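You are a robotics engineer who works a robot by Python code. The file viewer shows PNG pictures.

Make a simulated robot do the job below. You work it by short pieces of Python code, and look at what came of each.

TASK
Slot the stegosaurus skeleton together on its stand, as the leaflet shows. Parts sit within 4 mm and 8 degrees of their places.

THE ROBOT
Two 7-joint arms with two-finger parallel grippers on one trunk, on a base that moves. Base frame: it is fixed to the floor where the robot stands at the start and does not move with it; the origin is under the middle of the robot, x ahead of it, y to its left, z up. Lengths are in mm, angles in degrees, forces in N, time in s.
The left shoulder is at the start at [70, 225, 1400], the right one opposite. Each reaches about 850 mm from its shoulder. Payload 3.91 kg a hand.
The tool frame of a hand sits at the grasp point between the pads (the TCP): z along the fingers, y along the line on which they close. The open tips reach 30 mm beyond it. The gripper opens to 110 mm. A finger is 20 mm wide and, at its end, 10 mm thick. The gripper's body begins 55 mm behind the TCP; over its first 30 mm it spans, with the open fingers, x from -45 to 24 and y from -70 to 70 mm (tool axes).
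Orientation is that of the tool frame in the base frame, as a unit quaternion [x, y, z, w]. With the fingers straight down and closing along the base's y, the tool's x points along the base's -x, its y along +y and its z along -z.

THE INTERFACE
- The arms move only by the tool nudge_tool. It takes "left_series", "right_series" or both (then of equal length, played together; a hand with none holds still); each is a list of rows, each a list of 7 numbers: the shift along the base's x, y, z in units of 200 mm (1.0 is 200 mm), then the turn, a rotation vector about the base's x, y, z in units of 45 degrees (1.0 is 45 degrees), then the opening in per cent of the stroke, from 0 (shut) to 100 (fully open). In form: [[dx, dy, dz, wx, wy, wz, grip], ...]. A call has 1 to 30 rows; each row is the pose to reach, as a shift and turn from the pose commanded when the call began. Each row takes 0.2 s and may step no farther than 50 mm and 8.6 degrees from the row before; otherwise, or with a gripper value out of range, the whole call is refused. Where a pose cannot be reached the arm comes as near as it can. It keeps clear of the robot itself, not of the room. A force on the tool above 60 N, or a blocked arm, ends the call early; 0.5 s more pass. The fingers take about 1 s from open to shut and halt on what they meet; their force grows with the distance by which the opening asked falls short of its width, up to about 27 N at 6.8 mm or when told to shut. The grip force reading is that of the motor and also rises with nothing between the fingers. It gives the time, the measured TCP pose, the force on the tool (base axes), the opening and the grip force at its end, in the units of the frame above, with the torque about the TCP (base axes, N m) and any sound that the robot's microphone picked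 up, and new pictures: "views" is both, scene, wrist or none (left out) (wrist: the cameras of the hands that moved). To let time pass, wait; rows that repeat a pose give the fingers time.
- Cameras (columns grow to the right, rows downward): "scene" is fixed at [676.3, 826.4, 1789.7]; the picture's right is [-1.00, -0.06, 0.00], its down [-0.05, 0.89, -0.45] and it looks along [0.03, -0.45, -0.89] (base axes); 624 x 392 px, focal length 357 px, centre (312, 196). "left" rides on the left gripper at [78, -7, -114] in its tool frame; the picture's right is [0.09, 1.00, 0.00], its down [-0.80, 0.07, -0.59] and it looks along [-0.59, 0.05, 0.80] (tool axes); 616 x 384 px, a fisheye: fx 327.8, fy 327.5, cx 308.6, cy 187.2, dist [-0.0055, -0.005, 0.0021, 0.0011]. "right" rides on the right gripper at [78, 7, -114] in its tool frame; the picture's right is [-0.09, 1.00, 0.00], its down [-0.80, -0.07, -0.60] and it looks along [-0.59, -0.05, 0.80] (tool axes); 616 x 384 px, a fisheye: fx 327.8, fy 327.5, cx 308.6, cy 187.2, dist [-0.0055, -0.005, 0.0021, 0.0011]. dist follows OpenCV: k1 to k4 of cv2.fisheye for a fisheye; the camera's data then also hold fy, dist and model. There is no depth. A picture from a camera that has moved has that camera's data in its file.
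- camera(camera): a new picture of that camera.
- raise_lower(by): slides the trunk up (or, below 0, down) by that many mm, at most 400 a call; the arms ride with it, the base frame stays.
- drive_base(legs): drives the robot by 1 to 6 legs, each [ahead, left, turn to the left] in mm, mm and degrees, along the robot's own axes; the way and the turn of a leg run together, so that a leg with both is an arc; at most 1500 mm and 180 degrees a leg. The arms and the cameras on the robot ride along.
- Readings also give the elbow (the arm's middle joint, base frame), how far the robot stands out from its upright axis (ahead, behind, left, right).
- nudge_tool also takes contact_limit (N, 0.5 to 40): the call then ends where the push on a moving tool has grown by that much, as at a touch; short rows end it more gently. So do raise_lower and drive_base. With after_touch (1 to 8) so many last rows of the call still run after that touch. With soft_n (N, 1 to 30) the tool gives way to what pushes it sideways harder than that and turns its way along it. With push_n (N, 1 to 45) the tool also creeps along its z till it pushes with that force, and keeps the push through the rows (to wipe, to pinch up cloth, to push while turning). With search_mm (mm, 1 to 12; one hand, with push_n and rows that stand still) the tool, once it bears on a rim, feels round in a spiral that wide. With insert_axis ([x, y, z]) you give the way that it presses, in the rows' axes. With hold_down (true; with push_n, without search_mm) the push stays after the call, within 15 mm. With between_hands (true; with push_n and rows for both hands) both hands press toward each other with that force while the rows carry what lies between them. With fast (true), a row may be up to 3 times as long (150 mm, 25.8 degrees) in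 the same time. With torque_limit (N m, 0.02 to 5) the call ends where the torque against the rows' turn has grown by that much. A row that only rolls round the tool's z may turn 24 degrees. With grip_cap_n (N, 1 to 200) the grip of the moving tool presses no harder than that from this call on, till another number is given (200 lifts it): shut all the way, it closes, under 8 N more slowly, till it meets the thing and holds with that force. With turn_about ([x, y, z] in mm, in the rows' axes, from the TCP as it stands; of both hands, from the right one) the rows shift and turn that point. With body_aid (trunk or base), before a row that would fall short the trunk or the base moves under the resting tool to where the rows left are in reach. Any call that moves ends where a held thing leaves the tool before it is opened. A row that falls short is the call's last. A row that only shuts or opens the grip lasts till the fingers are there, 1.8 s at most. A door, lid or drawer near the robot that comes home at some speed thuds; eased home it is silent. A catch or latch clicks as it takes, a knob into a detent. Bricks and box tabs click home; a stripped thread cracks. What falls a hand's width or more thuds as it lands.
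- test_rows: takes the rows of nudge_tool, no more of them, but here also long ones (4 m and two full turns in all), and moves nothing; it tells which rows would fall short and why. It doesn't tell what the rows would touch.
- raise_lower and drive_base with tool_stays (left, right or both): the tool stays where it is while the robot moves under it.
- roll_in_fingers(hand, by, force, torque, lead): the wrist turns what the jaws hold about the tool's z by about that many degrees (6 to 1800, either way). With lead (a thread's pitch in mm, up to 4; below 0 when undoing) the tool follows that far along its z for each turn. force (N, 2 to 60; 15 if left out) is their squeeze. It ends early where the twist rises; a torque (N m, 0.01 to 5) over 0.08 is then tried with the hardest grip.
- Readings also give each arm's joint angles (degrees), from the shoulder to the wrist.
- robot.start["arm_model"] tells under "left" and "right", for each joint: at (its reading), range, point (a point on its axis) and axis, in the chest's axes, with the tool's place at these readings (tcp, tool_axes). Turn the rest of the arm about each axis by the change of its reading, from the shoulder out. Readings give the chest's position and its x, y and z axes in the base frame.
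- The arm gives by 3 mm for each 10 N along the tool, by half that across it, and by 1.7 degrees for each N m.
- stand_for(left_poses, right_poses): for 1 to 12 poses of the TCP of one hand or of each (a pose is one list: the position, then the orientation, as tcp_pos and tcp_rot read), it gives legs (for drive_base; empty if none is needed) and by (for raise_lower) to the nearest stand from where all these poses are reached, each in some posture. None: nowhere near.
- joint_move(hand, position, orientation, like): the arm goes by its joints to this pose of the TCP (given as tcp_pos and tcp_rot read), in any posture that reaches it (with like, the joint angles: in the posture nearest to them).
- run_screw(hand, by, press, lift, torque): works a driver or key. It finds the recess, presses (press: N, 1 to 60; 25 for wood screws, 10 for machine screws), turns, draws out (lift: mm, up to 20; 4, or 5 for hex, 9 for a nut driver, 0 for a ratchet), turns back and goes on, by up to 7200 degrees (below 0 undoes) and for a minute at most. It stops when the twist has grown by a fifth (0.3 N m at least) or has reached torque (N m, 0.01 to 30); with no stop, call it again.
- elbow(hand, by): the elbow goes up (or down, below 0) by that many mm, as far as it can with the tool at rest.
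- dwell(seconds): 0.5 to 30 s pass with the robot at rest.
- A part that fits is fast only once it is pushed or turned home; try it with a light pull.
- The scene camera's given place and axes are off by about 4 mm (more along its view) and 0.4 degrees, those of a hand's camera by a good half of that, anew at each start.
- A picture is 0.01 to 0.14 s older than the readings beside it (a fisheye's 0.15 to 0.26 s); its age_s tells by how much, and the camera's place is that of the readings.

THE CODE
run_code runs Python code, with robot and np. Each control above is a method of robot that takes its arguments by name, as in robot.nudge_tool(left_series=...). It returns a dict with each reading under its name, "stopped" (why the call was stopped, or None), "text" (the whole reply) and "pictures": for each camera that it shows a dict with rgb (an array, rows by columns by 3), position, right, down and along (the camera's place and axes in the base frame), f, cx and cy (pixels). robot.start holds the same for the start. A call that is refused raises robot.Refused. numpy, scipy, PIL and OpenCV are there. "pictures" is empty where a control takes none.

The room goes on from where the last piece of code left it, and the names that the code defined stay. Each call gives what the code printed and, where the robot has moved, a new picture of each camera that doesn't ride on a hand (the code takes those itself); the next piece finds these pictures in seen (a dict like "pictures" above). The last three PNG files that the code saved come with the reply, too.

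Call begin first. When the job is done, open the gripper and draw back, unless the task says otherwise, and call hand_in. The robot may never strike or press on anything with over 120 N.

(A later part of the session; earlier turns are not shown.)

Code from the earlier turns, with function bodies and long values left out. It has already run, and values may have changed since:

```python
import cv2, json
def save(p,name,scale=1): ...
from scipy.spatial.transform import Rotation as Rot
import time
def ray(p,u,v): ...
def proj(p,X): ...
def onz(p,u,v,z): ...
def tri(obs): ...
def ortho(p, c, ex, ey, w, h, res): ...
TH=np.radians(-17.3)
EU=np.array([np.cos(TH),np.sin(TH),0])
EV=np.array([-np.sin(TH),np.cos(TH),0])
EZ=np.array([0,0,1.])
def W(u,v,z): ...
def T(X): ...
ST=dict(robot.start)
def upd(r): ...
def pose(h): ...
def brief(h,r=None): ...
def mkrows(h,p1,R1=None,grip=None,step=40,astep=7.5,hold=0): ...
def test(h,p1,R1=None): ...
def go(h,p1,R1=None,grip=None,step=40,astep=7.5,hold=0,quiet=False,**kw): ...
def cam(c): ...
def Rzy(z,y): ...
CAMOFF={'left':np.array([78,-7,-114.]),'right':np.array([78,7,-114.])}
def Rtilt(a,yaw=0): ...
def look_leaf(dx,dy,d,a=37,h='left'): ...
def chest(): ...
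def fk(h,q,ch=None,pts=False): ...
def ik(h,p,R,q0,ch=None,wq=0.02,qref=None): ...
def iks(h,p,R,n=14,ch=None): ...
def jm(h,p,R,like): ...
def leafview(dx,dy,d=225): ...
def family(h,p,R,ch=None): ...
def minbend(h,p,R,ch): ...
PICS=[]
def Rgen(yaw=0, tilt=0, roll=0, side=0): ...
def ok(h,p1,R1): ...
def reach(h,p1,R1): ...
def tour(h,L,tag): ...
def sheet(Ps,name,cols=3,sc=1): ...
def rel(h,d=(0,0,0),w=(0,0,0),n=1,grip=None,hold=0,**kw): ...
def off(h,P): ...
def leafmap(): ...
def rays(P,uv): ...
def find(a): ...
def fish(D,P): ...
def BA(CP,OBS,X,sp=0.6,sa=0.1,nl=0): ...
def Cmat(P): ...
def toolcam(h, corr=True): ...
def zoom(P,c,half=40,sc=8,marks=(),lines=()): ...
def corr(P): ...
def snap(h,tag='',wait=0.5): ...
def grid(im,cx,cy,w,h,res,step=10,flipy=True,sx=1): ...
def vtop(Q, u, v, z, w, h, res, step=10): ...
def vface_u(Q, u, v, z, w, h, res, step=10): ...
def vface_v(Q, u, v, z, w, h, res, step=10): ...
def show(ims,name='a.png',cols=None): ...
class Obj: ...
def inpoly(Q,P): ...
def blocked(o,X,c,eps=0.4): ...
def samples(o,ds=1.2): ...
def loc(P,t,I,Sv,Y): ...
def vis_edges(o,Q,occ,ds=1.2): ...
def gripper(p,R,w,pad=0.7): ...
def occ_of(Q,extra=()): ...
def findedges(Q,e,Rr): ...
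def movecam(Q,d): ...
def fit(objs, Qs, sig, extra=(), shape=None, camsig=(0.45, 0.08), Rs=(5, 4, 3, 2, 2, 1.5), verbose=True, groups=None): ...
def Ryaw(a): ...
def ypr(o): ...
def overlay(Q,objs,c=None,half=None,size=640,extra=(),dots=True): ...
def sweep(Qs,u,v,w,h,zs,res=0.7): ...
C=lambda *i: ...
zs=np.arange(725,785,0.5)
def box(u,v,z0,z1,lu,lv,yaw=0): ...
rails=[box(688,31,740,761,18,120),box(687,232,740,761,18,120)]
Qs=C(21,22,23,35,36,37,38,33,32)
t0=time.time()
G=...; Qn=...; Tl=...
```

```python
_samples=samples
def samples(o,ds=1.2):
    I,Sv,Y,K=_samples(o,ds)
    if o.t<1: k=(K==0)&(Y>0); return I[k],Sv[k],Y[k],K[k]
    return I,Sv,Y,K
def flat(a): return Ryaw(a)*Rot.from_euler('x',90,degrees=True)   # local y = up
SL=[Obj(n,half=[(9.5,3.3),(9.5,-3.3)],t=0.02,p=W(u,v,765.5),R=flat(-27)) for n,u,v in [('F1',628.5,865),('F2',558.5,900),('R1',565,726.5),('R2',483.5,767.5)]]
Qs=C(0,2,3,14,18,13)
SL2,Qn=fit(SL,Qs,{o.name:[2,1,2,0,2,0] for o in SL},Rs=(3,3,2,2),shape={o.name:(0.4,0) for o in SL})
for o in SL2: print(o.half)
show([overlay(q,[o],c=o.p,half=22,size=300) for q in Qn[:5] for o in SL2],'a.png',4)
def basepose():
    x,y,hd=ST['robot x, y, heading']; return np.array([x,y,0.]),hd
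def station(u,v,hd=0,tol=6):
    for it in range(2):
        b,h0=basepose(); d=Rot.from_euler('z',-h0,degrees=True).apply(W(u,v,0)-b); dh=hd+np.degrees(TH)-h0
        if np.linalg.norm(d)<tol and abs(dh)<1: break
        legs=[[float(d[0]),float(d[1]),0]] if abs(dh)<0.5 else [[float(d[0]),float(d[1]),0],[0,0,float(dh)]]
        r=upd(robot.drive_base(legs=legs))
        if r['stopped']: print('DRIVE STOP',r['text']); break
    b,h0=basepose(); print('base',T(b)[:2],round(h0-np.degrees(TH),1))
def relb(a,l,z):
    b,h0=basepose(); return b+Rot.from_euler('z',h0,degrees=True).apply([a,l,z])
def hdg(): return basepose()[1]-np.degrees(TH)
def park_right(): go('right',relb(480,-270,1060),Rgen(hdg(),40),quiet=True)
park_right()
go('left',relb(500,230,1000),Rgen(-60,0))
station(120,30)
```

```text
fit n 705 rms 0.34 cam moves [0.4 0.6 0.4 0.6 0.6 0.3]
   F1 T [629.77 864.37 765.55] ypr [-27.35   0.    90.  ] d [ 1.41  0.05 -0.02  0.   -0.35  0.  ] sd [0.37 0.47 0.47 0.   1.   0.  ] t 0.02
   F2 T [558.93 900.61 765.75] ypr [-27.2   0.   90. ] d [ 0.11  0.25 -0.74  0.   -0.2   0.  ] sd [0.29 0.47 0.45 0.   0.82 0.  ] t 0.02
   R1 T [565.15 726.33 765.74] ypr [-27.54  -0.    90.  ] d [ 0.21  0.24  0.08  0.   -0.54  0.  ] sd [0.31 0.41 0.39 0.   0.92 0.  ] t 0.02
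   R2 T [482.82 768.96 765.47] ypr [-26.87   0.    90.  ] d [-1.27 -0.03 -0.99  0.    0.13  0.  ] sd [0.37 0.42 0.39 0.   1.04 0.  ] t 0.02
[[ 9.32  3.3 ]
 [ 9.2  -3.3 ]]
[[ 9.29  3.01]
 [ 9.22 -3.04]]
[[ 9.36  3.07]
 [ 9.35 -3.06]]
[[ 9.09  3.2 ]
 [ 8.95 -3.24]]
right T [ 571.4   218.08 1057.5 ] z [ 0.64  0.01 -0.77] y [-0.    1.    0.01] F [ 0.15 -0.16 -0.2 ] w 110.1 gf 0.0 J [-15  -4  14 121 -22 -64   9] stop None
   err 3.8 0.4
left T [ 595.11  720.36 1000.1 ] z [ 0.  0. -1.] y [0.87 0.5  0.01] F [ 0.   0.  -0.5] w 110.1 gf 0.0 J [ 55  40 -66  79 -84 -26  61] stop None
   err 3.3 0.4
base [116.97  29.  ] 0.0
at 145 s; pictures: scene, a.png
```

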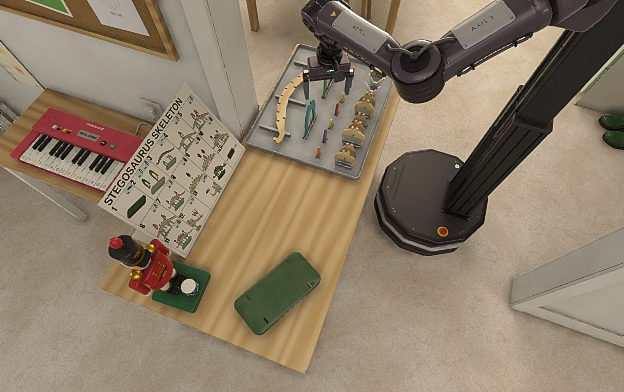

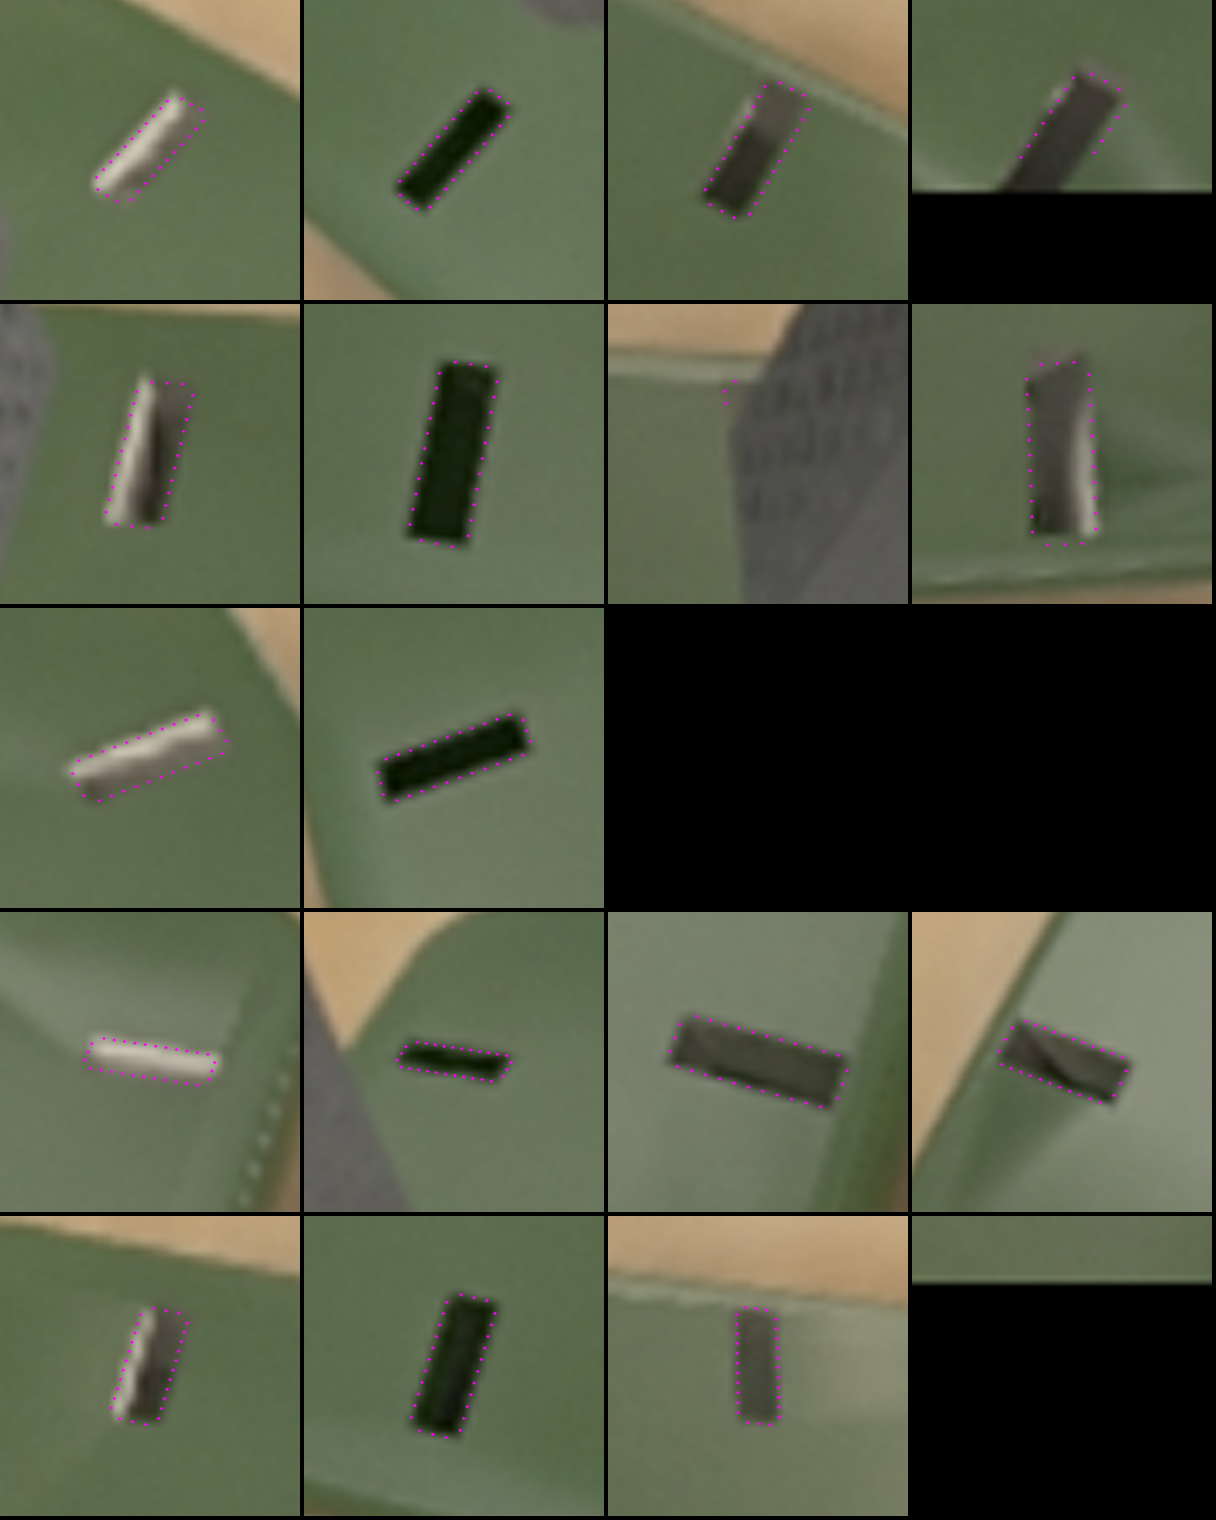

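```python
SC=(SL2[0].p+SL2[1].p+SL2[2].p+SL2[3].p)/4; SC[2]=765.6; SY=-27.4
EN=Ryaw(SY).apply([1,0,0]); ES=Ryaw(SY).apply([0,1,0])
def M(s,n,z): return SC*[1,1,0]+s*ES+n*EN+z*EZ
def TM(X): X=np.asarray(X,float); return np.stack([(X-SC)@ES,(X-SC)@EN,X[...,2]],-1)
def DM(d): d=np.asarray(d,float); return np.array([d@ES,d@EN,d[2]])
print([TM(o.p) for o in SL2])
def pct(w): return float(np.clip(w/110*100,0,100))
def tool_for(o,dz,flip=False,dx=0):
    # tool down, closing along the part's normal; camera on the part's -x side (flip: +x)
    y=o.R.apply([0,1,0])*(-1 if flip else 1); R=Rzy(-EZ,y)
    return o.w([dx,0,dz]),R
p,R=tool_for(Tl,-3,flip=True); print(T(R.apply([1,0,0])))
print(reach('left',p+[0,0,60],R)); print(reach('left',p,R))
go('left',p+[0,0,60],R,grip=pct(30),hold=2)
Q=snap('left','pick')
(T2,),Qn=fit([Tl],[Q],{'teal':[3,3,3,0.3,0.3,0.5]},extra=rails,camsig=(1e-4,1e-4),Rs=(6,4,3,2,1.5))
show([overlay(Qn[0],[T2],extra=rails),cv2.resize(Q['rgb'],None,fx=1.5,fy=1.5)],'a.png')
```

```text
[array([ 76.26,  39.99, 765.55]), array([ 75.84, -39.58, 765.75]), array([-76.03,  46.15, 765.74]), array([-76.07, -46.56, 765.47])]
[-0.01  1.    0.  ]
(True, 'every row is in reach')
(True, 'every row is in reach')
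left T [684.26 231.66 935.2 ] z [-0.  0. -1.] y [ 1.    0.01 -0.  ] F [-0.21  0.35  0.2 ] w 30.5 gf 0.0 J [ 63  22 -83  48 -70 -16  21] stop None
   err 3.4 0.3
fit n 524 rms 0.41 cam moves [0.]
   teal T [687.11 232.57 875.96] ypr [90.7   0.02  0.17] d [ 1.33 -0.02 -0.33  0.12 -0.06  0.14] sd [0.47 0.1  1.01 0.16 0.23 0.17] t 5.71
at 147 s; pictures: scene, a.png
```

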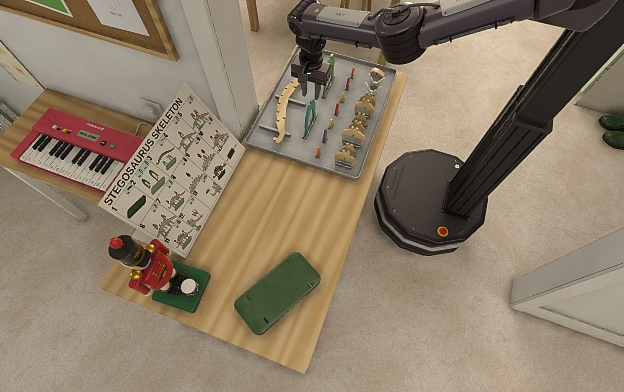

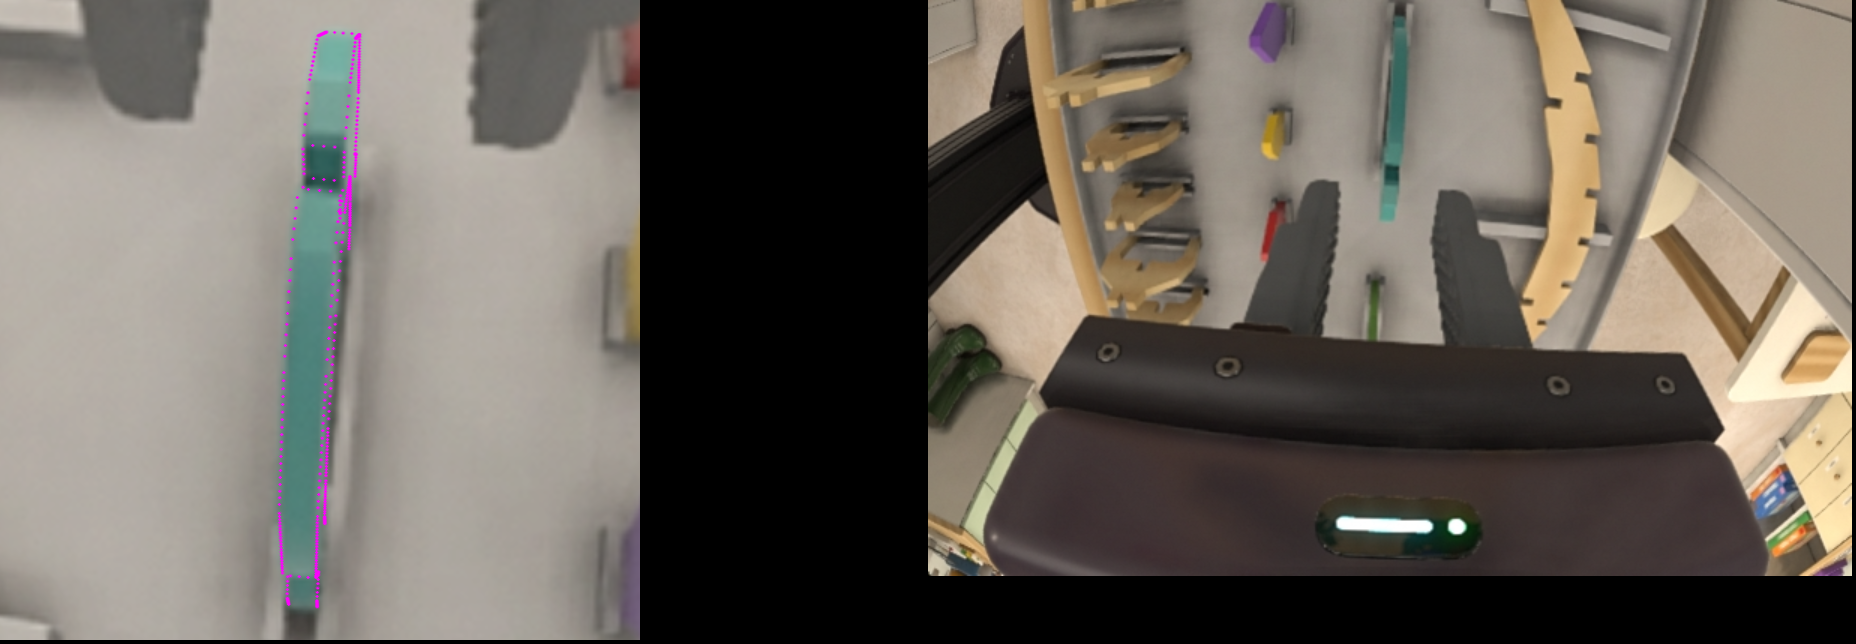

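```python
def goq(h,Q,p,R=None,step=25,hold=1,**kw):
    d=np.asarray(p,float)-Q['pt']; w=np.zeros(3) if R is None else np.degrees((R*Q['Rt'].inv()).as_rotvec())
    n=max(1,int(np.ceil(max(np.linalg.norm(d)/step,np.linalg.norm(w)/5))))
    r=rel(h,d,w,n,hold=hold,**kw)
    if r['stopped']: print('STOP',r['stopped'])
    return r
def inhand(Q,o): return Q['Rt'].inv().apply(o.p-Q['pt']),Q['Rt'].inv()*o.R
def held(Q,o,ih): return o.cp(p=Q['pt']+Q['Rt'].apply(ih[0]),R=Q['Rt']*ih[1])
def force(h='left',t=0.6):
    upd(robot.dwell(seconds=t)); return np.array(ST[h+'_ft_force'],float),np.array(ST[h+'_ft_torque'],float)
Tm=Tl.cp(p=(Tl.p+T2.p)/2)
p,R=tool_for(Tm,-3,flip=True)
goq('left',Q,p,R,step=15)
Q=snap('left','pick'); brief('left')
(T3,),Qn=fit([Tm],[Q],{'teal':[1,2,1,0.3,0.3,0.5]},extra=rails,camsig=(1e-4,1e-4),Rs=(4,3,2,1.5))
ih=inhand(Q,T3); print(ih[0],np.degrees(ih[1].as_rotvec()))
show([overlay(Qn[0],[T3],extra=rails,c=(308,120),half=110)],'a.png')
```

```text
left T [689.85 231.2  873.1 ] z [ 0. -0. -1.] y [1.   0.01 0.  ] F [-0.7  -0.11  0.5 ] w 30.5 gf 0.1 J [ 59  12 -86  28 -61 -11  12] stop None
fit n 493 rms 0.45 cam moves [0.]
   teal T [688.18 232.07 876.58] ypr [90.6  -0.03  0.17] d [ 0.15 -1.08  0.45  0.12 -0.11  0.04] sd [0.38 0.06 0.61 0.11 0.25 0.12] t 5.71
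[ 0.19 -1.78 -2.7 ] [-179.75    0.04    0.34]
at 150 s; pictures: scene, a.png
```

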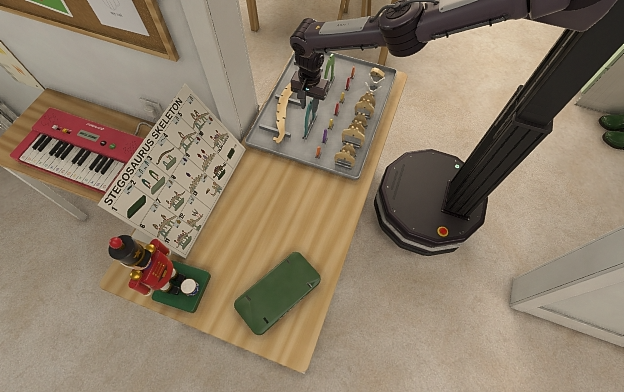

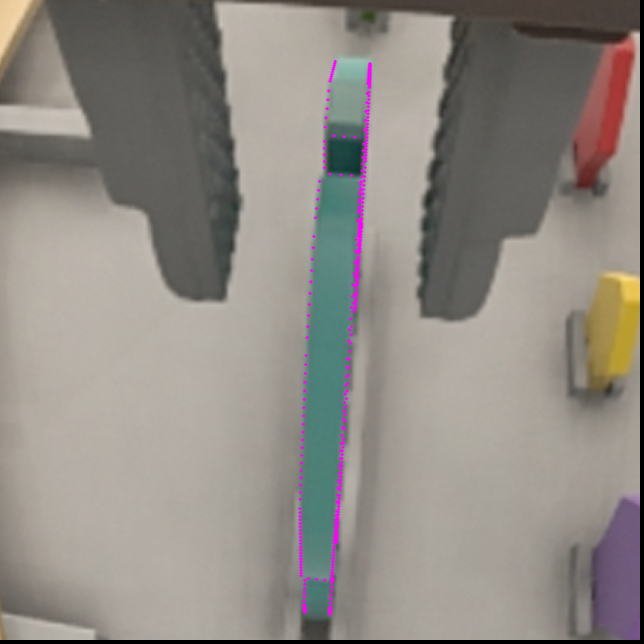

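```python
rel('left',Q['Rt'].apply([0,ih[0][1],0]),hold=1)
Q=snap('left','pick')
(T3,),Qn=fit([T3],[Q],{'teal':[1,2,1,0.3,0.3,0.5]},extra=rails,camsig=(1e-4,1e-4),Rs=(4,3,2,1.5))
ih=inhand(Q,T3); print(ih[0],np.degrees(ih[1].as_rotvec()))
if abs(ih[0][1])<0.8:
    print(force())
    rel('left',grip=pct(12),hold=1); r=rel('left',grip=0,hold=2); brief('left'); print(force())
    Q=snap('left','pick')
    (T3,),Qn=fit([T3],[Q],{'teal':[1,2,1,0.3,0.3,0.5]},extra=rails,camsig=(1e-4,1e-4),Rs=(4,3,2,1.5))
    ih=inhand(Q,T3); print(ih[0],np.degrees(ih[1].as_rotvec()))
show([overlay(Qn[0],[T3],extra=rails,c=(308,120),half=110)],'a.png')
```

```text
fit n 479 rms 0.46 cam moves [0.]
   teal T [688.82 233.13 875.57] ypr [90.55  0.08  0.13] d [ 1.06 -0.65 -1.01 -0.04  0.12 -0.04] sd [0.38 0.07 0.6  0.09 0.25 0.09] t 5.71
[ 0.33  0.57 -4.25] [-179.76   -0.03    0.11]
(array([-0.4,  0.1,  0.2]), array([-0.03, -0.01, -0.02]))
left T [686.29 233.55 872.7 ] z [ 0. -0. -1.] y [1.   0.01 0.  ] F [ 1.16 -0.69  0.5 ] w 5.7 gf 27.0 J [ 59  13 -86  30 -61 -11  12] stop None
(array([ 0.2,  0. , -0.2]), array([-0.02, -0.01,  0.01]))
fit n 268 rms 0.49 cam moves [0.]
   teal T [687.38 233.15 875.79] ypr [90.69  0.02  0.07] d [ 0.04  1.44  0.23 -0.06 -0.06  0.13] sd [0.38 0.11 0.6  0.14 0.25 0.25] t 5.71
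[-0.16  0.33 -2.93] [-179.9     0.18    0.33]
at 155 s; pictures: scene, a.png
```

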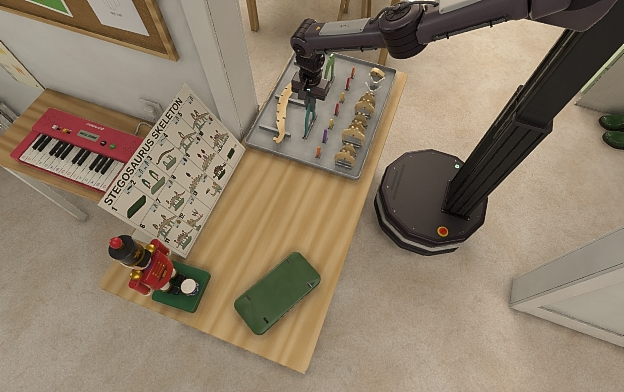

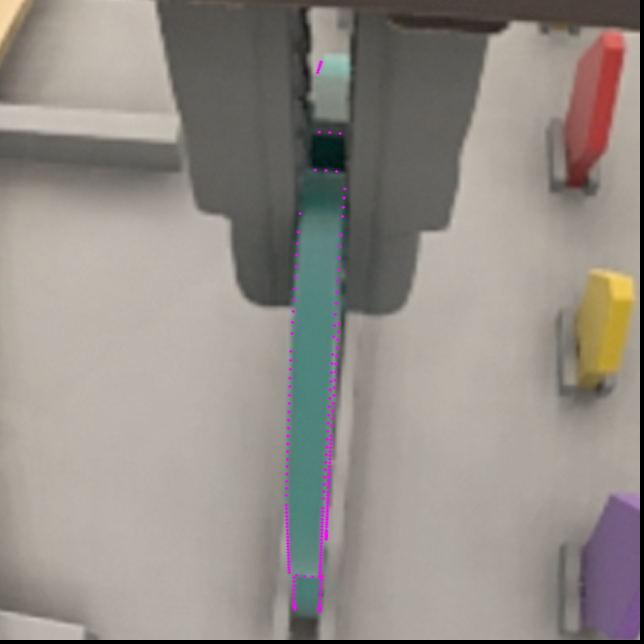

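```python
IH=(np.array([0.1,0.2,-3.3]),ih[1])
r=rel('left',(0,0,18),n=6,contact_limit=8); brief('left')
if not r['stopped']:
    rel('left',(0,0,80),n=3)
    go('left',W(640,300,975),Rgen(-60),quiet=True)
    station(100,600)
    def tool_to(o_p,o_R,ih):
        Rt=o_R*ih[1].inv(); return o_p-Rt.apply(ih[0]),Rt
    RF=Ryaw(SY+180)
    pF=(SL2[0].p+SL2[1].p)/2
    p,R=tool_to(pF+[0,0,129+25],RF,IH); print(T(p),T(R.apply([1,0,0])),reach('left',p,R))
```

```text
left T [685.41 233.38 890.9 ] z [ 0. -0. -1.] y [1.   0.01 0.  ] F [ 0.21 -0.35  0.4 ] w 5.7 gf 27.1 J [ 60  17 -85  36 -64 -13  15] stop None
left T [642.29 301.86 972.2 ] z [ 0.  0. -1.] y [0.87 0.5  0.  ] F [-1.04 -0.01 -0.1 ] w 5.7 gf 27.0 J [ 59  41 -75  70 -76 -20  53] stop None
   err 4.1 0.1
base [ 97.01 597.16] 0.6
[594.36 882.27 916.35] [-0.89  0.46 -0.  ] (True, 'every row is in reach')
at 163 s; pictures: scene
```

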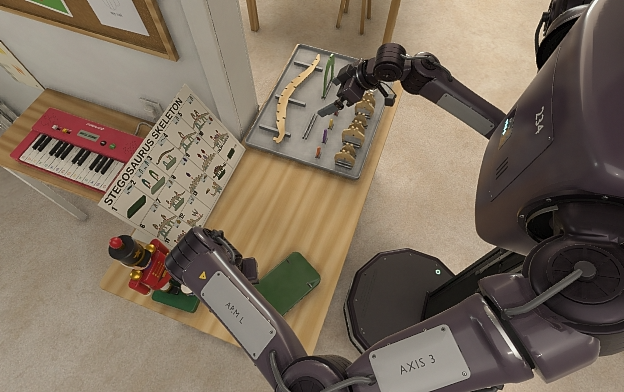

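```python
def obs_pose(h,tgt,az,el,dist,off=21.5):
    # camera looks along table azimuth az (deg from u), el below horizontal
    R=Rgen(az,90-el-off); a=np.radians(az); e=np.radians(el)
    d=np.cos(e)*(np.cos(a)*EU+np.sin(a)*EV)-np.sin(e)*EZ
    return np.asarray(tgt)-d*dist-R.apply(CAMOFF[h]),R
go('left',p,R,hold=2)
po,Ro=obs_pose('right',pF+[0,0,40],62,25,330); print(T(po),reach('right',po,Ro))
go('right',po,Ro,hold=2)
QL=snap('left','ins'); QR=snap('right','ins')
Th=held(QL,Tl,IH)
QR['occ']=gripper(QL['pt'],QL['Rt'],QL['grip'])
show([overlay(QL,[Th]+SL2,c=(308,120),half=130,size=700),overlay(QR,[Th]+SL2,c=(308,120),half=130,size=700)],'a.png')
```

```text
left T [596.35 883.51 913.3 ] z [ 0.01  0.   -1.  ] y [0.46 0.89 0.01] F [-0.19 -0.06  0.  ] w 5.7 gf 27.4 J [ 49  41 -70  67 -69 -24  78] stop None
   err 3.8 0.4
[523.52 734.38 916.11] (True, 'every row is in reach')
right T [522.38 733.94 914.9 ] z [ 0.32  0.61 -0.73] y [-0.88  0.47 -0.  ] F [-0.62 -0.72  0.6 ] w 110.1 gf 0.0 J [ -2  -6 -30  80 -22 -41 -13] stop None
   err 1.7 0.1
at 170 s; pictures: scene, a.png
```

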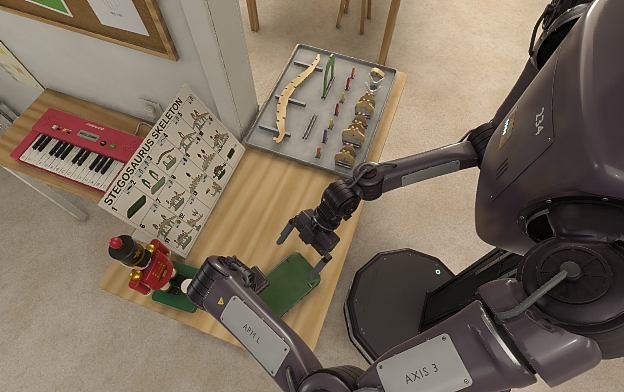

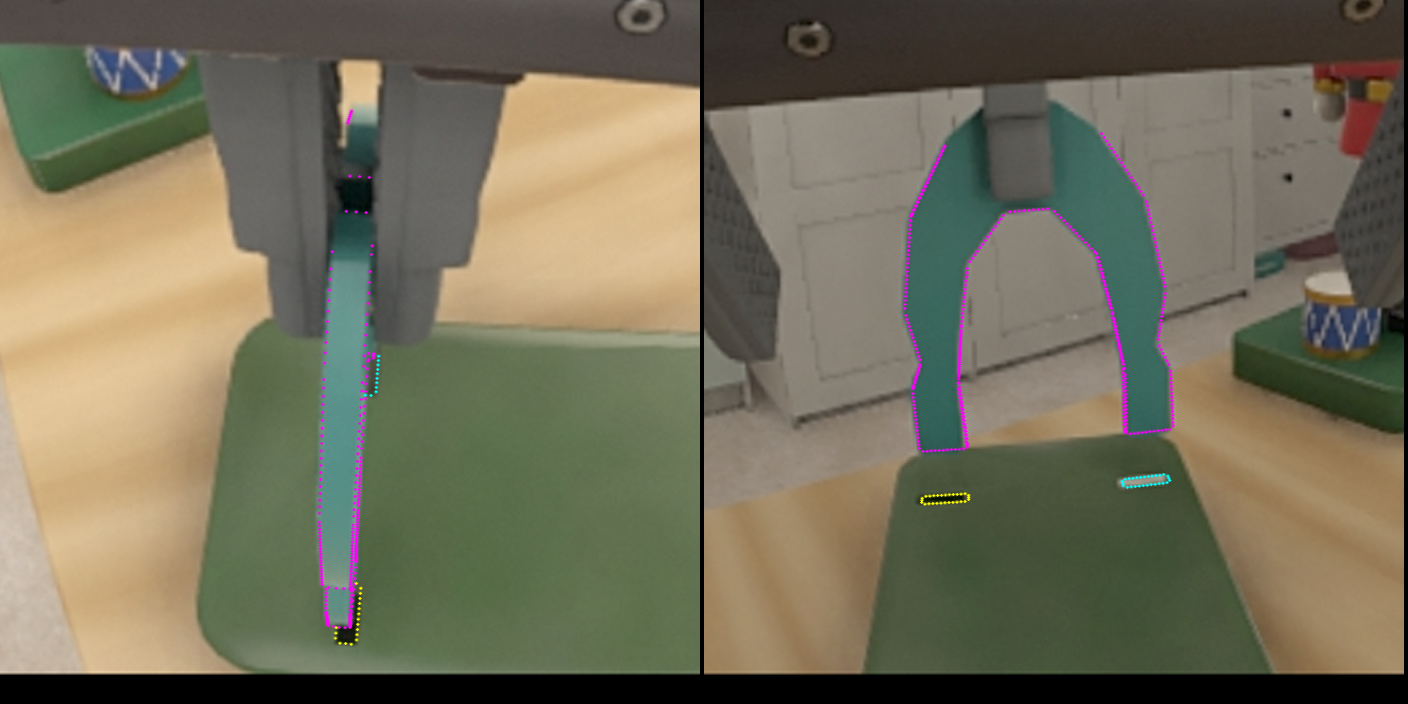

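```python
def look2(o,ih,refs,sig=(1.2,1.0,1.2,0.3,0.5,0.3),use=('left','right'),verbose=False,Rs=(4,3,2,1.5,1.5),hand='left',refsig=None,extra=()):
    other='right' if hand=='left' else 'left'
    QL=snap(hand,'ins'); Qs=[QL]
    if other in use:
        QR=snap(other,'ins',wait=0); QR['occ']=gripper(QL['pt'],QL['Rt'],QL['grip']); Qs.append(QR)
    oh=held(QL,o,ih); sg={o.name:list(sig)}; sg.update(refsig or {})
    res,Qn=fit([oh]+list(refs),Qs,sg,camsig=(0.8,0.12),Rs=Rs,verbose=verbose,extra=extra)
    return res[0],Qn,res[1:]
def err_of(o,pt,Rt,key):
    # error of key point (local) and rotation, in model axes (s,n,z)
    e=DM(o.w(key)-(pt+Rt.apply(key))); w=DM(np.degrees((o.R*Rt.inv()).as_rotvec())); return e,w
def correct(o,Q,pt,Rt,key,gain=1.0,rot=True,hand='left',**kw):
    dR=Rt*o.R.inv()
    if not rot or np.degrees(dR.magnitude())<0.12: dR=Rot.identity()
    k=o.w(key); kt=pt+Rt.apply(key)
    d=kt+dR.apply(Q['pt']-k)-Q['pt']; w=np.degrees(dR.as_rotvec())
    n=max(1,int(np.ceil(max(np.linalg.norm(d)/8,np.linalg.norm(w)/3))))
    return rel(hand,d*gain,w*gain,n,hold=1,**kw)
def servo(o,ih,refs,pt,Rt,key,tol=0.2,n=4,hand='left',**kw):
    for i in range(n+1):
        of,Qn,rf=look2(o,ih,refs,hand=hand,**kw); e,w=err_of(of,pt,Rt,key); ih2=inhand(Qn[0],of)
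        print('err s,n,z',e,'rot',w,'inhand',ih2[0])
        if (np.abs(e[:2]).max()<tol and abs(e[2])<1.2 and np.abs(w).max()<0.3) or i==n: break
        correct(of,Qn[0],pt,Rt,key,hand=hand)
    return of,Qn
key=np.array([0,0,-128.5])
pF[2]=765.6
of,Qn=servo(Tl,IH,SL2,pF+[0,0,128.5+10],RF,key,n=1)
of,Qn=servo(Tl,IH,SL2,pF+[0,0,128.5+4],RF,key)
show([overlay(Qn[0],[of]+SL2,c=SL2[1].p,half=40),overlay(Qn[1],[of]+SL2,c=pF,half=65)],'a.png')
```

```text
err s,n,z [ 1.3   2.44 12.51] rot [-0.36  0.04 -0.53] inhand [-0.05  0.3  -2.73]
err s,n,z [-0.06  0.22 -0.24] rot [-0.04 -0.19 -0.03] inhand [ 0.25  0.29 -3.01]
err s,n,z [ 0.67 -0.56  5.35] rot [ 0.23 -0.15  0.11] inhand [-0.13  0.33 -2.64]
err s,n,z [-0.62  0.3   0.91] rot [-0.07  0.21  0.13] inhand [-0.09  0.35 -2.72]
err s,n,z [ 0.01 -0.09  0.05] rot [-0.06  0.18  0.17] inhand [-0.06  0.34 -2.75]
at 174 s; pictures: scene, a.png
```

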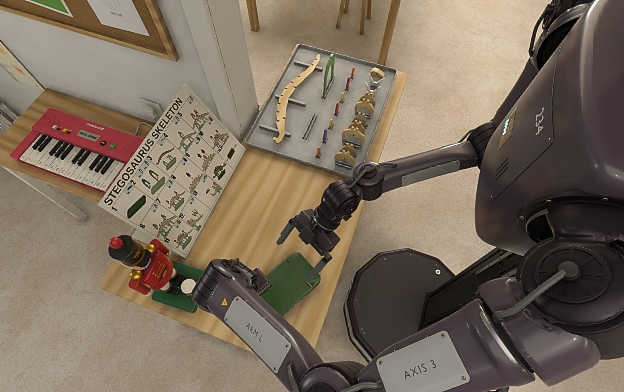

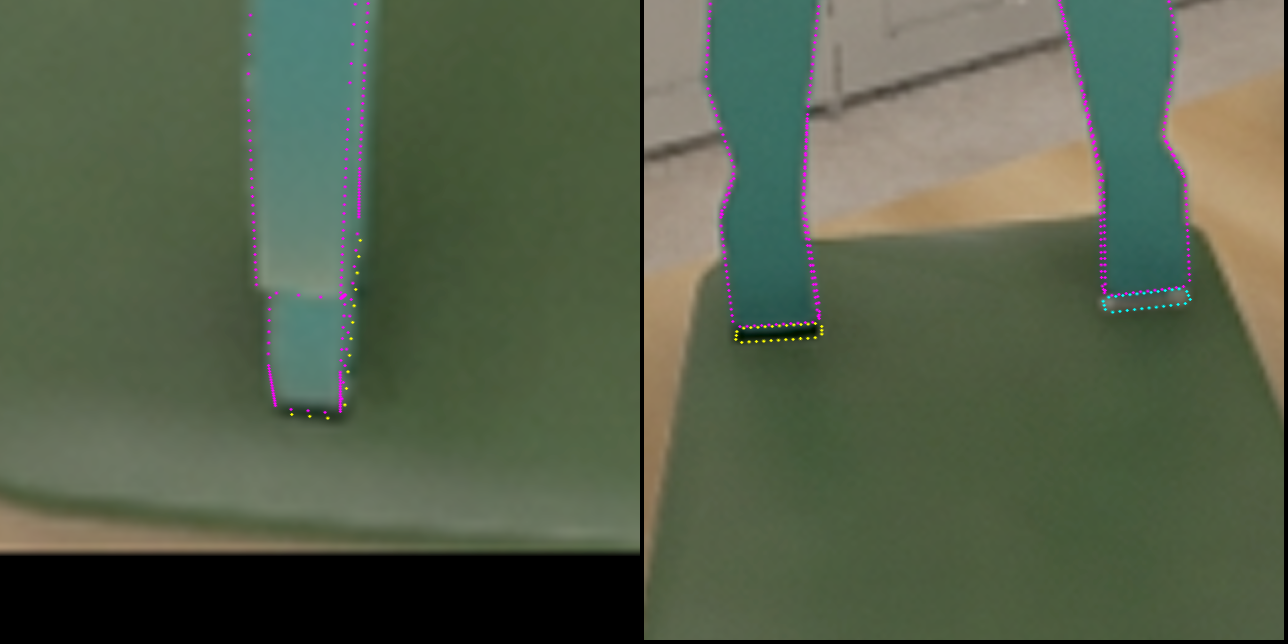

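```python
def st(h='left'):
    p,R=pose(h); s=[l for l in ST['text'].split('\n') if 'sound' in l or 'heard' in l]
    print('  TM',TM(p),'F',DM(ST[h+'_ft_force']),'Tq',DM(ST[h+'_ft_torque']),'w',ST[h+'_grip_width'],'stop',ST['stopped'],s if s else '')
F0,T0=force(); st()
r=rel('left',(0,0,-9),n=9,hold=2,contact_limit=5); st(); force(); st()
print(r['text'])
```

```text
TM [ 74.83   0.57 895.4 ] F [-0.28 -0.85 -1.2 ] Tq [ 0.02 -0.01 -0.03] w 5.7 stop None 
  TM [ 75.9   -1.33 886.  ] F [1.2  1.07 0.3 ] Tq [-0.11  0.15 -0.06] w 5.7 stop None 
  TM [ 75.83  -1.4  886.  ] F [1.2  1.35 0.8 ] Tq [-0.11  0.15 -0.06] w 5.7 stop None 
t: 177.6
left_tcp_pos: [828.7, 666.8, 886.0]
left_tcp_rot: [0.38, 0.925, -0.001, 0.002]
left_ft_force: [1.6, 0.1, 0.3]
left_mean force: [1.12, 0.48, -0.1]
left_ft_torque: [0.03, -0.18, -0.06]
left_grip_width: 5.7
left_grip_force: 27.1
left_joint angles: [47.6, 39.0, -71.2, 63.4, -65.0, -23.4, 75.7]
left_elbow: [626.6, 848.4, 1264.3]
right_tcp_pos: [717.0, 545.7, 914.9]
right_tcp_rot: [-0.353, 0.859, 0.14, 0.343]
right_ft_force: [-1.3, -0.3, -0.1]
right_mean force: [0.5, -0.15, -0.28]
right_ft_torque: [-0.02, -0.01, 0.03]
right_grip_width: 110.1
right_grip_force: 0.0
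right_joint angles: [-2.0, -5.6, -30.0, 79.9, -21.7, -40.8, -13.2]
right_elbow: [291.0, 341.1, 1127.7]
left joints allow a turn about the tool's z of: [280.0, -270.0]
trunk travel left (down, up): [-921.0, 19.0]
robot x, y, heading: [270.3, 541.4, -16.7]
stands out: [551.0, 265.0, 473.0, 283.0]
chest position: [276.0, 539.1, 1426.2]
chest axes: [[0.9577, -0.2878, -0.0036], [0.2878, 0.9577, -0.0016], [0.0039, 0.0005, 1.0]]
at 178 s; pictures: scene
```

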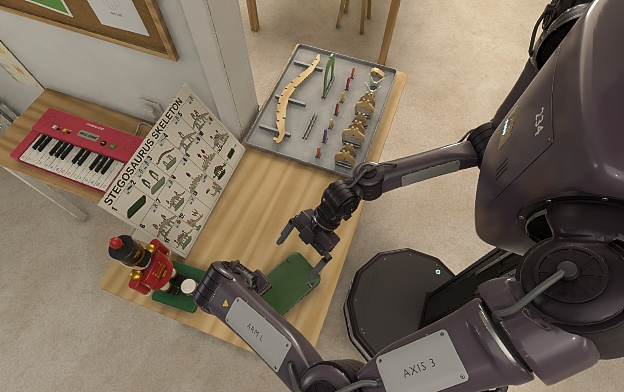

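```python
def force(h='left',t=0.8):
    r=upd(robot.dwell(seconds=t)); ST[h+'_ft_force']=r.get(h+'_mean force',r[h+'_ft_force']); return np.array(ST[h+'_ft_force'],float),np.array(ST[h+'_ft_torque'],float)
for i in range(6):
    r=rel('left',(0,0,-3),n=3,hold=1,contact_limit=10); st(); F,Tq=force(); st()
    if r['stopped'] or F[2]>6: break
```

```text
TM [ 76.68  -1.4  884.7 ] F [ 0.99  0.29 -0.6 ] Tq [-0.04 -0.    0.05] w 5.7 stop None 
  TM [ 76.82  -1.39 884.8 ] F [ 0.12  0.45 -0.36] Tq [-0.03 -0.03  0.04] w 5.7 stop None 
  TM [ 74.56  -1.41 882.8 ] F [1.69 1.28 0.4 ] Tq [-0.09  0.2  -0.09] w 5.7 stop None 
  TM [ 74.42  -1.55 882.8 ] F [2.12 0.99 0.57] Tq [-0.14  0.21 -0.08] w 5.7 stop None 
  TM [ 75.76  -1.19 879.1 ] F [1.84 0.43 1.3 ] Tq [-0.05  0.22 -0.05] w 5.7 stop None 
  TM [ 75.69  -1.12 879.  ] F [2.02 0.62 0.77] Tq [-0.03  0.21 -0.03] w 5.7 stop None 
  TM [ 74.7   -0.98 876.7 ] F [ 1.14 -1.41  2.  ] Tq [-0.06  0.27 -0.04] w 5.7 stop None 
  TM [ 74.56  -0.98 876.7 ] F [ 2.22 -1.11  2.98] Tq [-0.02  0.26 -0.07] w 5.7 stop None 
  TM [ 74.91  -1.19 876.5 ] F [ 1.91 -0.48  9.1 ] Tq [-0.02  0.18  0.01] w 5.7 stop None 
  TM [ 74.98  -1.12 876.5 ] F [ 1.41 -1.15 10.43] Tq [-0.03  0.17 -0.06] w 5.7 stop None
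at 188 s; pictures: scene
```

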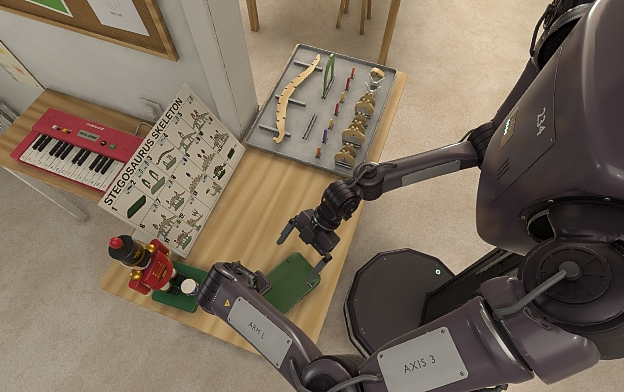

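```python
def depth(o,ih,refs,pt,Rt,key,**kw):
    of,Qn,_=look2(o,ih,refs,**kw); e,w=err_of(of,pt,Rt,key); print('  pos err',e,'rot',w,'inhand',inhand(Qn[0],of)[0]); return of,Qn
standbox=Obj('standbox',[(-58,0),(58,0),(58,20.6),(-58,20.6)],230,SC*[1,1,0]+[0,0,744.8],Ryaw(SY),edges=False)
IH=(np.array([-0.05,0.33,-2.75]),IH[1])
of,Qn=depth(Tl,IH,SL2,pF+[0,0,128.5],RF,key,extra=[standbox])
for i in range(2):
    r=rel('left',(0,0,-2),n=2,hold=1); F,Tq=force(); st()
of,Qn=depth(Tl,IH,SL2,pF+[0,0,128.5],RF,key,extra=[standbox])
show([overlay(Qn[1],[of]+SL2,c=(308,120),half=130,size=900,extra=[standbox])],'a.png')
```

```text
pos err [ -0.2   -1.03 -14.18] rot [-0.1   0.08 -0.13] inhand [-0.1   0.34 -2.6 ]
  TM [ 75.13  -0.98 876.5 ] F [ 1.12 -2.55 15.07] Tq [ 0.02  0.13 -0.01] w 5.7 stop None 
  TM [ 74.84  -0.84 876.4 ] F [ 1.63 -2.67 19.13] Tq [ 0.06  0.19 -0.04] w 5.7 stop None 
  pos err [ -0.26  -0.88 -14.54] rot [ 0.07  0.11 -0.17] inhand [-0.32  0.35 -2.43]
at 192 s; pictures: scene, a.png
```

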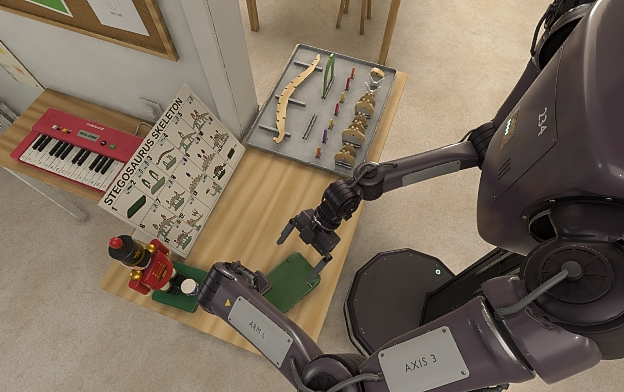

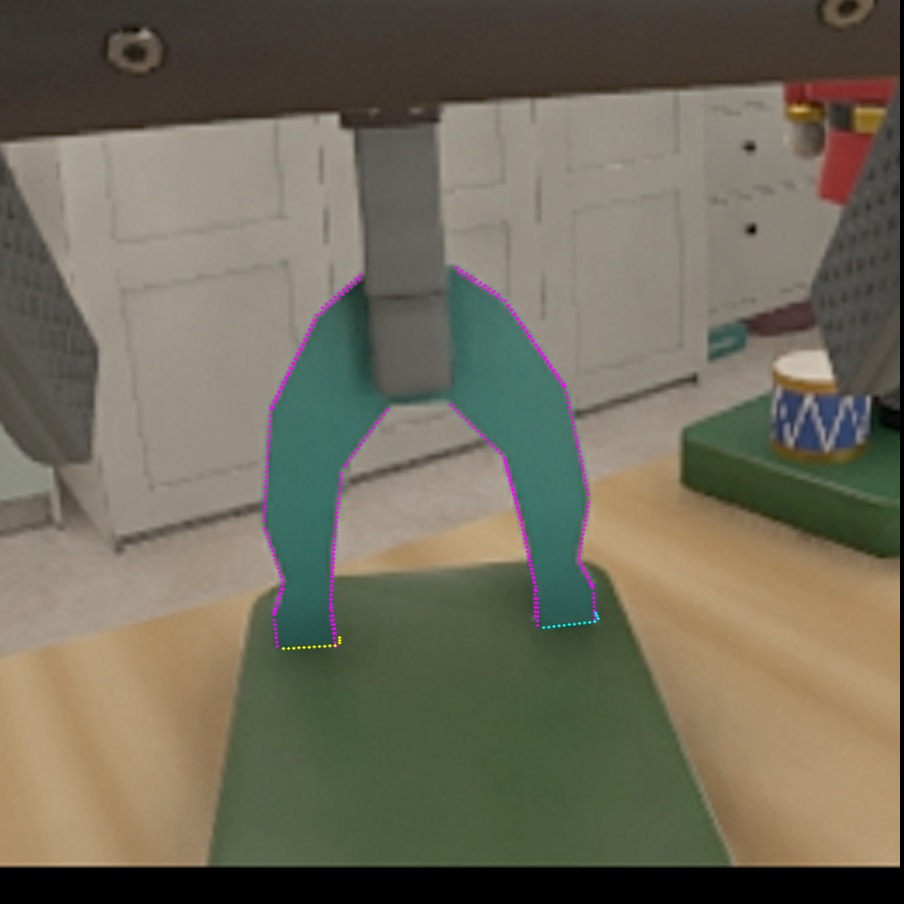

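```python
for d in [4,3,1,1]:
    r=rel('left',(0,0,d),n=2,hold=1); F,Tq=force(); st()
of,Qn=depth(Tl,IH,SL2,pF+[0,0,128.5],RF,key,extra=[standbox])
```

```text
TM [ 74.98  -0.7  876.4 ] F [ 1.45 -1.6   9.94] Tq [-0.06  0.15 -0.04] w 5.7 stop None 
  TM [ 74.63  -0.91 876.4 ] F [2.22 1.43 2.5 ] Tq [-0.12  0.25 -0.04] w 5.7 stop None 
  TM [ 75.06  -1.19 876.4 ] F [1.1  1.22 0.42] Tq [-0.12  0.13 -0.06] w 5.7 stop None 
  TM [ 74.98  -0.7  876.2 ] F [1.35 0.71 0.58] Tq [-0.1   0.13 -0.02] w 5.7 stop None 
  pos err [ -0.25  -1.38 -14.5 ] rot [ 0.05 -0.05 -0.1 ] inhand [-0.25  0.36 -2.5 ]
at 198 s; pictures: scene
```

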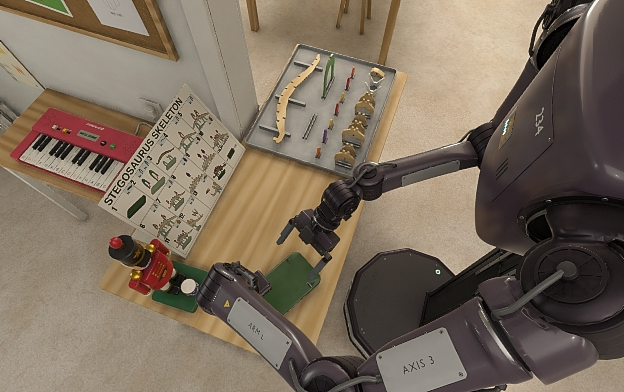

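```python
for d in [1,1]:
    r=rel('left',(0,0,d),n=1,hold=1); F,Tq=force(t=1.5); st()
of,Qn=depth(Tl,IH,SL2,pF+[0,0,128.5],RF,key,extra=[standbox])
```

```text
TM [ 75.48  -1.76 878.  ] F [ 0.84  1.19 -1.3 ] Tq [-0.18  0.09  0.  ] w 5.7 stop None 
  TM [ 75.06  -2.32 879.2 ] F [ 1.56  2.12 -1.46] Tq [-0.21  0.18 -0.01] w 5.7 stop None 
  pos err [ -0.15  -1.39 -12.36] rot [-0.23  0.15 -0.14] inhand [-0.22  0.34 -2.5 ]
at 203 s; pictures: scene
```

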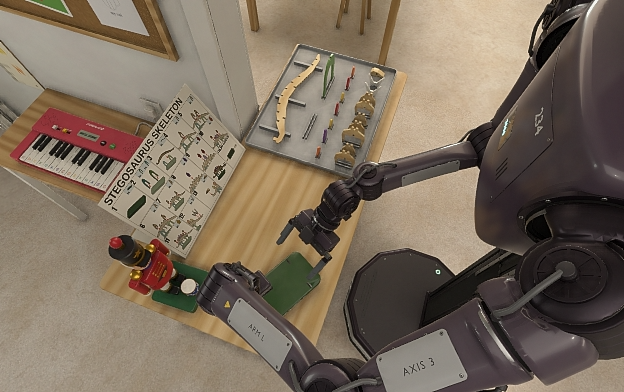

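```python
Rp=[P for P in PICS if P['hand']=='right' and P['tag']=='ins']
def diffim(A,B): return np.clip(128+3*(A['rgb'].astype(float)-B['rgb'].astype(float)*A['rgb'].mean()/B['rgb'].mean()),0,255).astype(np.uint8)
show([cv2.resize(diffim(Rp[-1],Rp[-2])[:230,150:480][::-1,::-1],None,fx=2.2,fy=2.2),cv2.resize(diffim(Rp[-2],Rp[0])[:230,150:480][::-1,::-1],None,fx=2.2,fy=2.2)],'a.png')
```

```text
at 203 s; pictures: a.png
```

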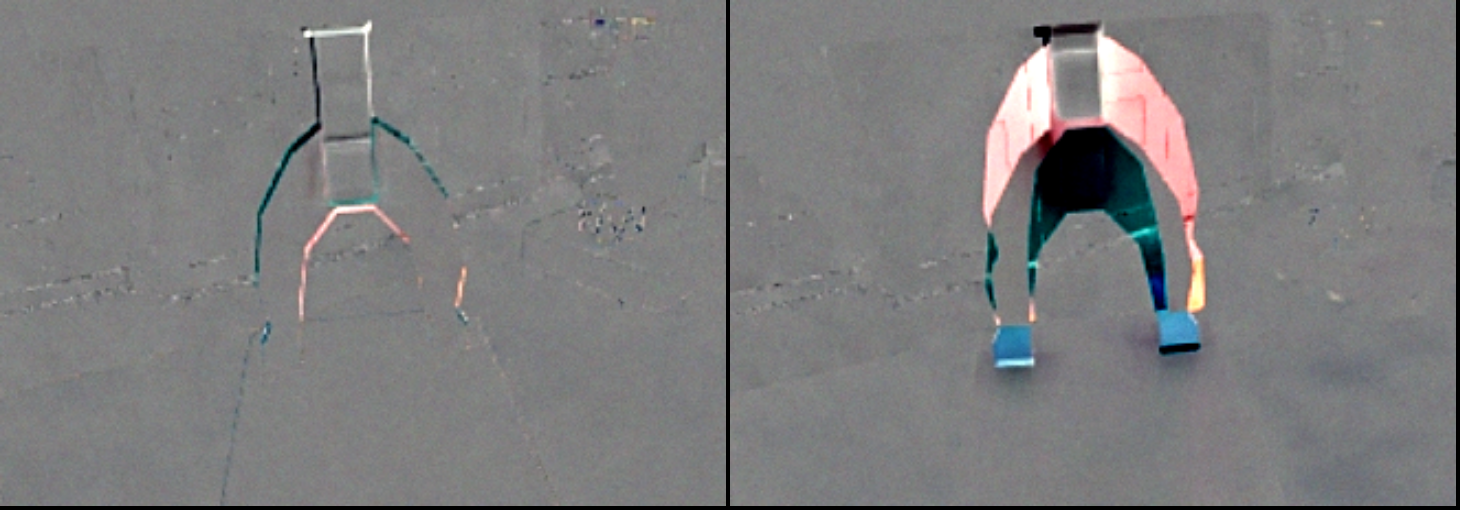

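```python
rel('left',1.0*EN+0.4*ES+[0,0,-3],n=3,hold=1); force(); st()
for d in [-4,-4,-4,-2]:
    r=rel('left',(0,0,d),n=2,hold=1); F,Tq=force(); st()
    if F[2]>28: break
of,Qn=depth(Tl,IH,SL2,pF+[0,0,128.5],RF,key,extra=[standbox])
r=rel('left',(0,0,F[2]*0.39-0.5),n=4,hold=1); F,Tq=force(); st()
```

```text
TM [ 76.19  -1.04 875.8 ] F [ 0.75 -1.23  4.26] Tq [-0.08  0.03 -0.05] w 5.7 stop None 
  TM [ 76.18  -0.62 875.7 ] F [ 0.53 -3.48 10.73] Tq [-0.05  0.05 -0.03] w 5.7 stop None 
  TM [ 75.26  -0.41 876.1 ] F [ 0.64 -4.4  18.57] Tq [0.04 0.06 0.04] w 5.8 stop None 
  TM [ 76.53   0.16 872.9 ] F [ 0.31 -3.14 18.79] Tq [0.06 0.03 0.  ] w 5.7 stop None 
  TM [ 77.94   0.87 872.9 ] F [-0.2  -3.15 19.58] Tq [-0.    0.03  0.  ] w 5.3 stop None 
  pos err [  0.02  -0.5  -15.25] rot [ 0.29 -0.22 -0.12] inhand [ 0.16  0.45 -6.33]
  TM [ 77.66   0.73 873.  ] F [0.9  0.17 4.38] Tq [-0.08  0.09 -0.01] w 5.3 stop None
at 213 s; pictures: scene
```

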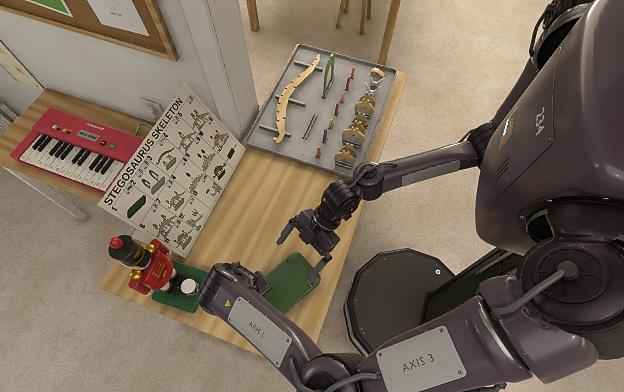

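```python
rel('left',(0,0,1.5),hold=1)
rel('left',grip=pct(24),hold=2); force(); st()
rel('left',(0,0,60),n=4,hold=1)
QL=snap('left'); QR=snap('right',wait=0); QR['occ']=gripper(QL['pt'],QL['Rt'],QL['grip'])
res,Qn=fit([of]+SL2,[QL,QR],{'teal':[2,2,2,1.5,0.5,0.5]},extra=[standbox],camsig=(0.6,0.1))
TEAL=res[0]; print(err_of(TEAL,pF+[0,0,128.5],RF,key),TM(TEAL.p))
show([overlay(Qn[0],res,c=(308,120),half=130,size=700,extra=[standbox]),overlay(Qn[1],res,c=(308,120),half=130,size=700,extra=[standbox])],'a.png')
```

```text
TM [ 75.41  -1.83 871.7 ] F [-0.08  0.11  0.01] Tq [0.   0.   0.01] w 23.5 stop None 
fit n 1181 rms 0.33 cam moves [0.4 0.4]
   teal T [593.99 882.6  879.45] ypr [152.33  -0.21   0.18] d [ 0.52  0.6   0.6  -0.04  0.07 -0.15] sd [0.44 0.32 0.6  0.14 0.17 0.15] t 5.71
(array([ -0.47,  -0.85, -14.64]), array([ 0.21, -0.18, -0.27])) [ 75.98  -0.17 879.45]
at 217 s; pictures: scene, a.png
```

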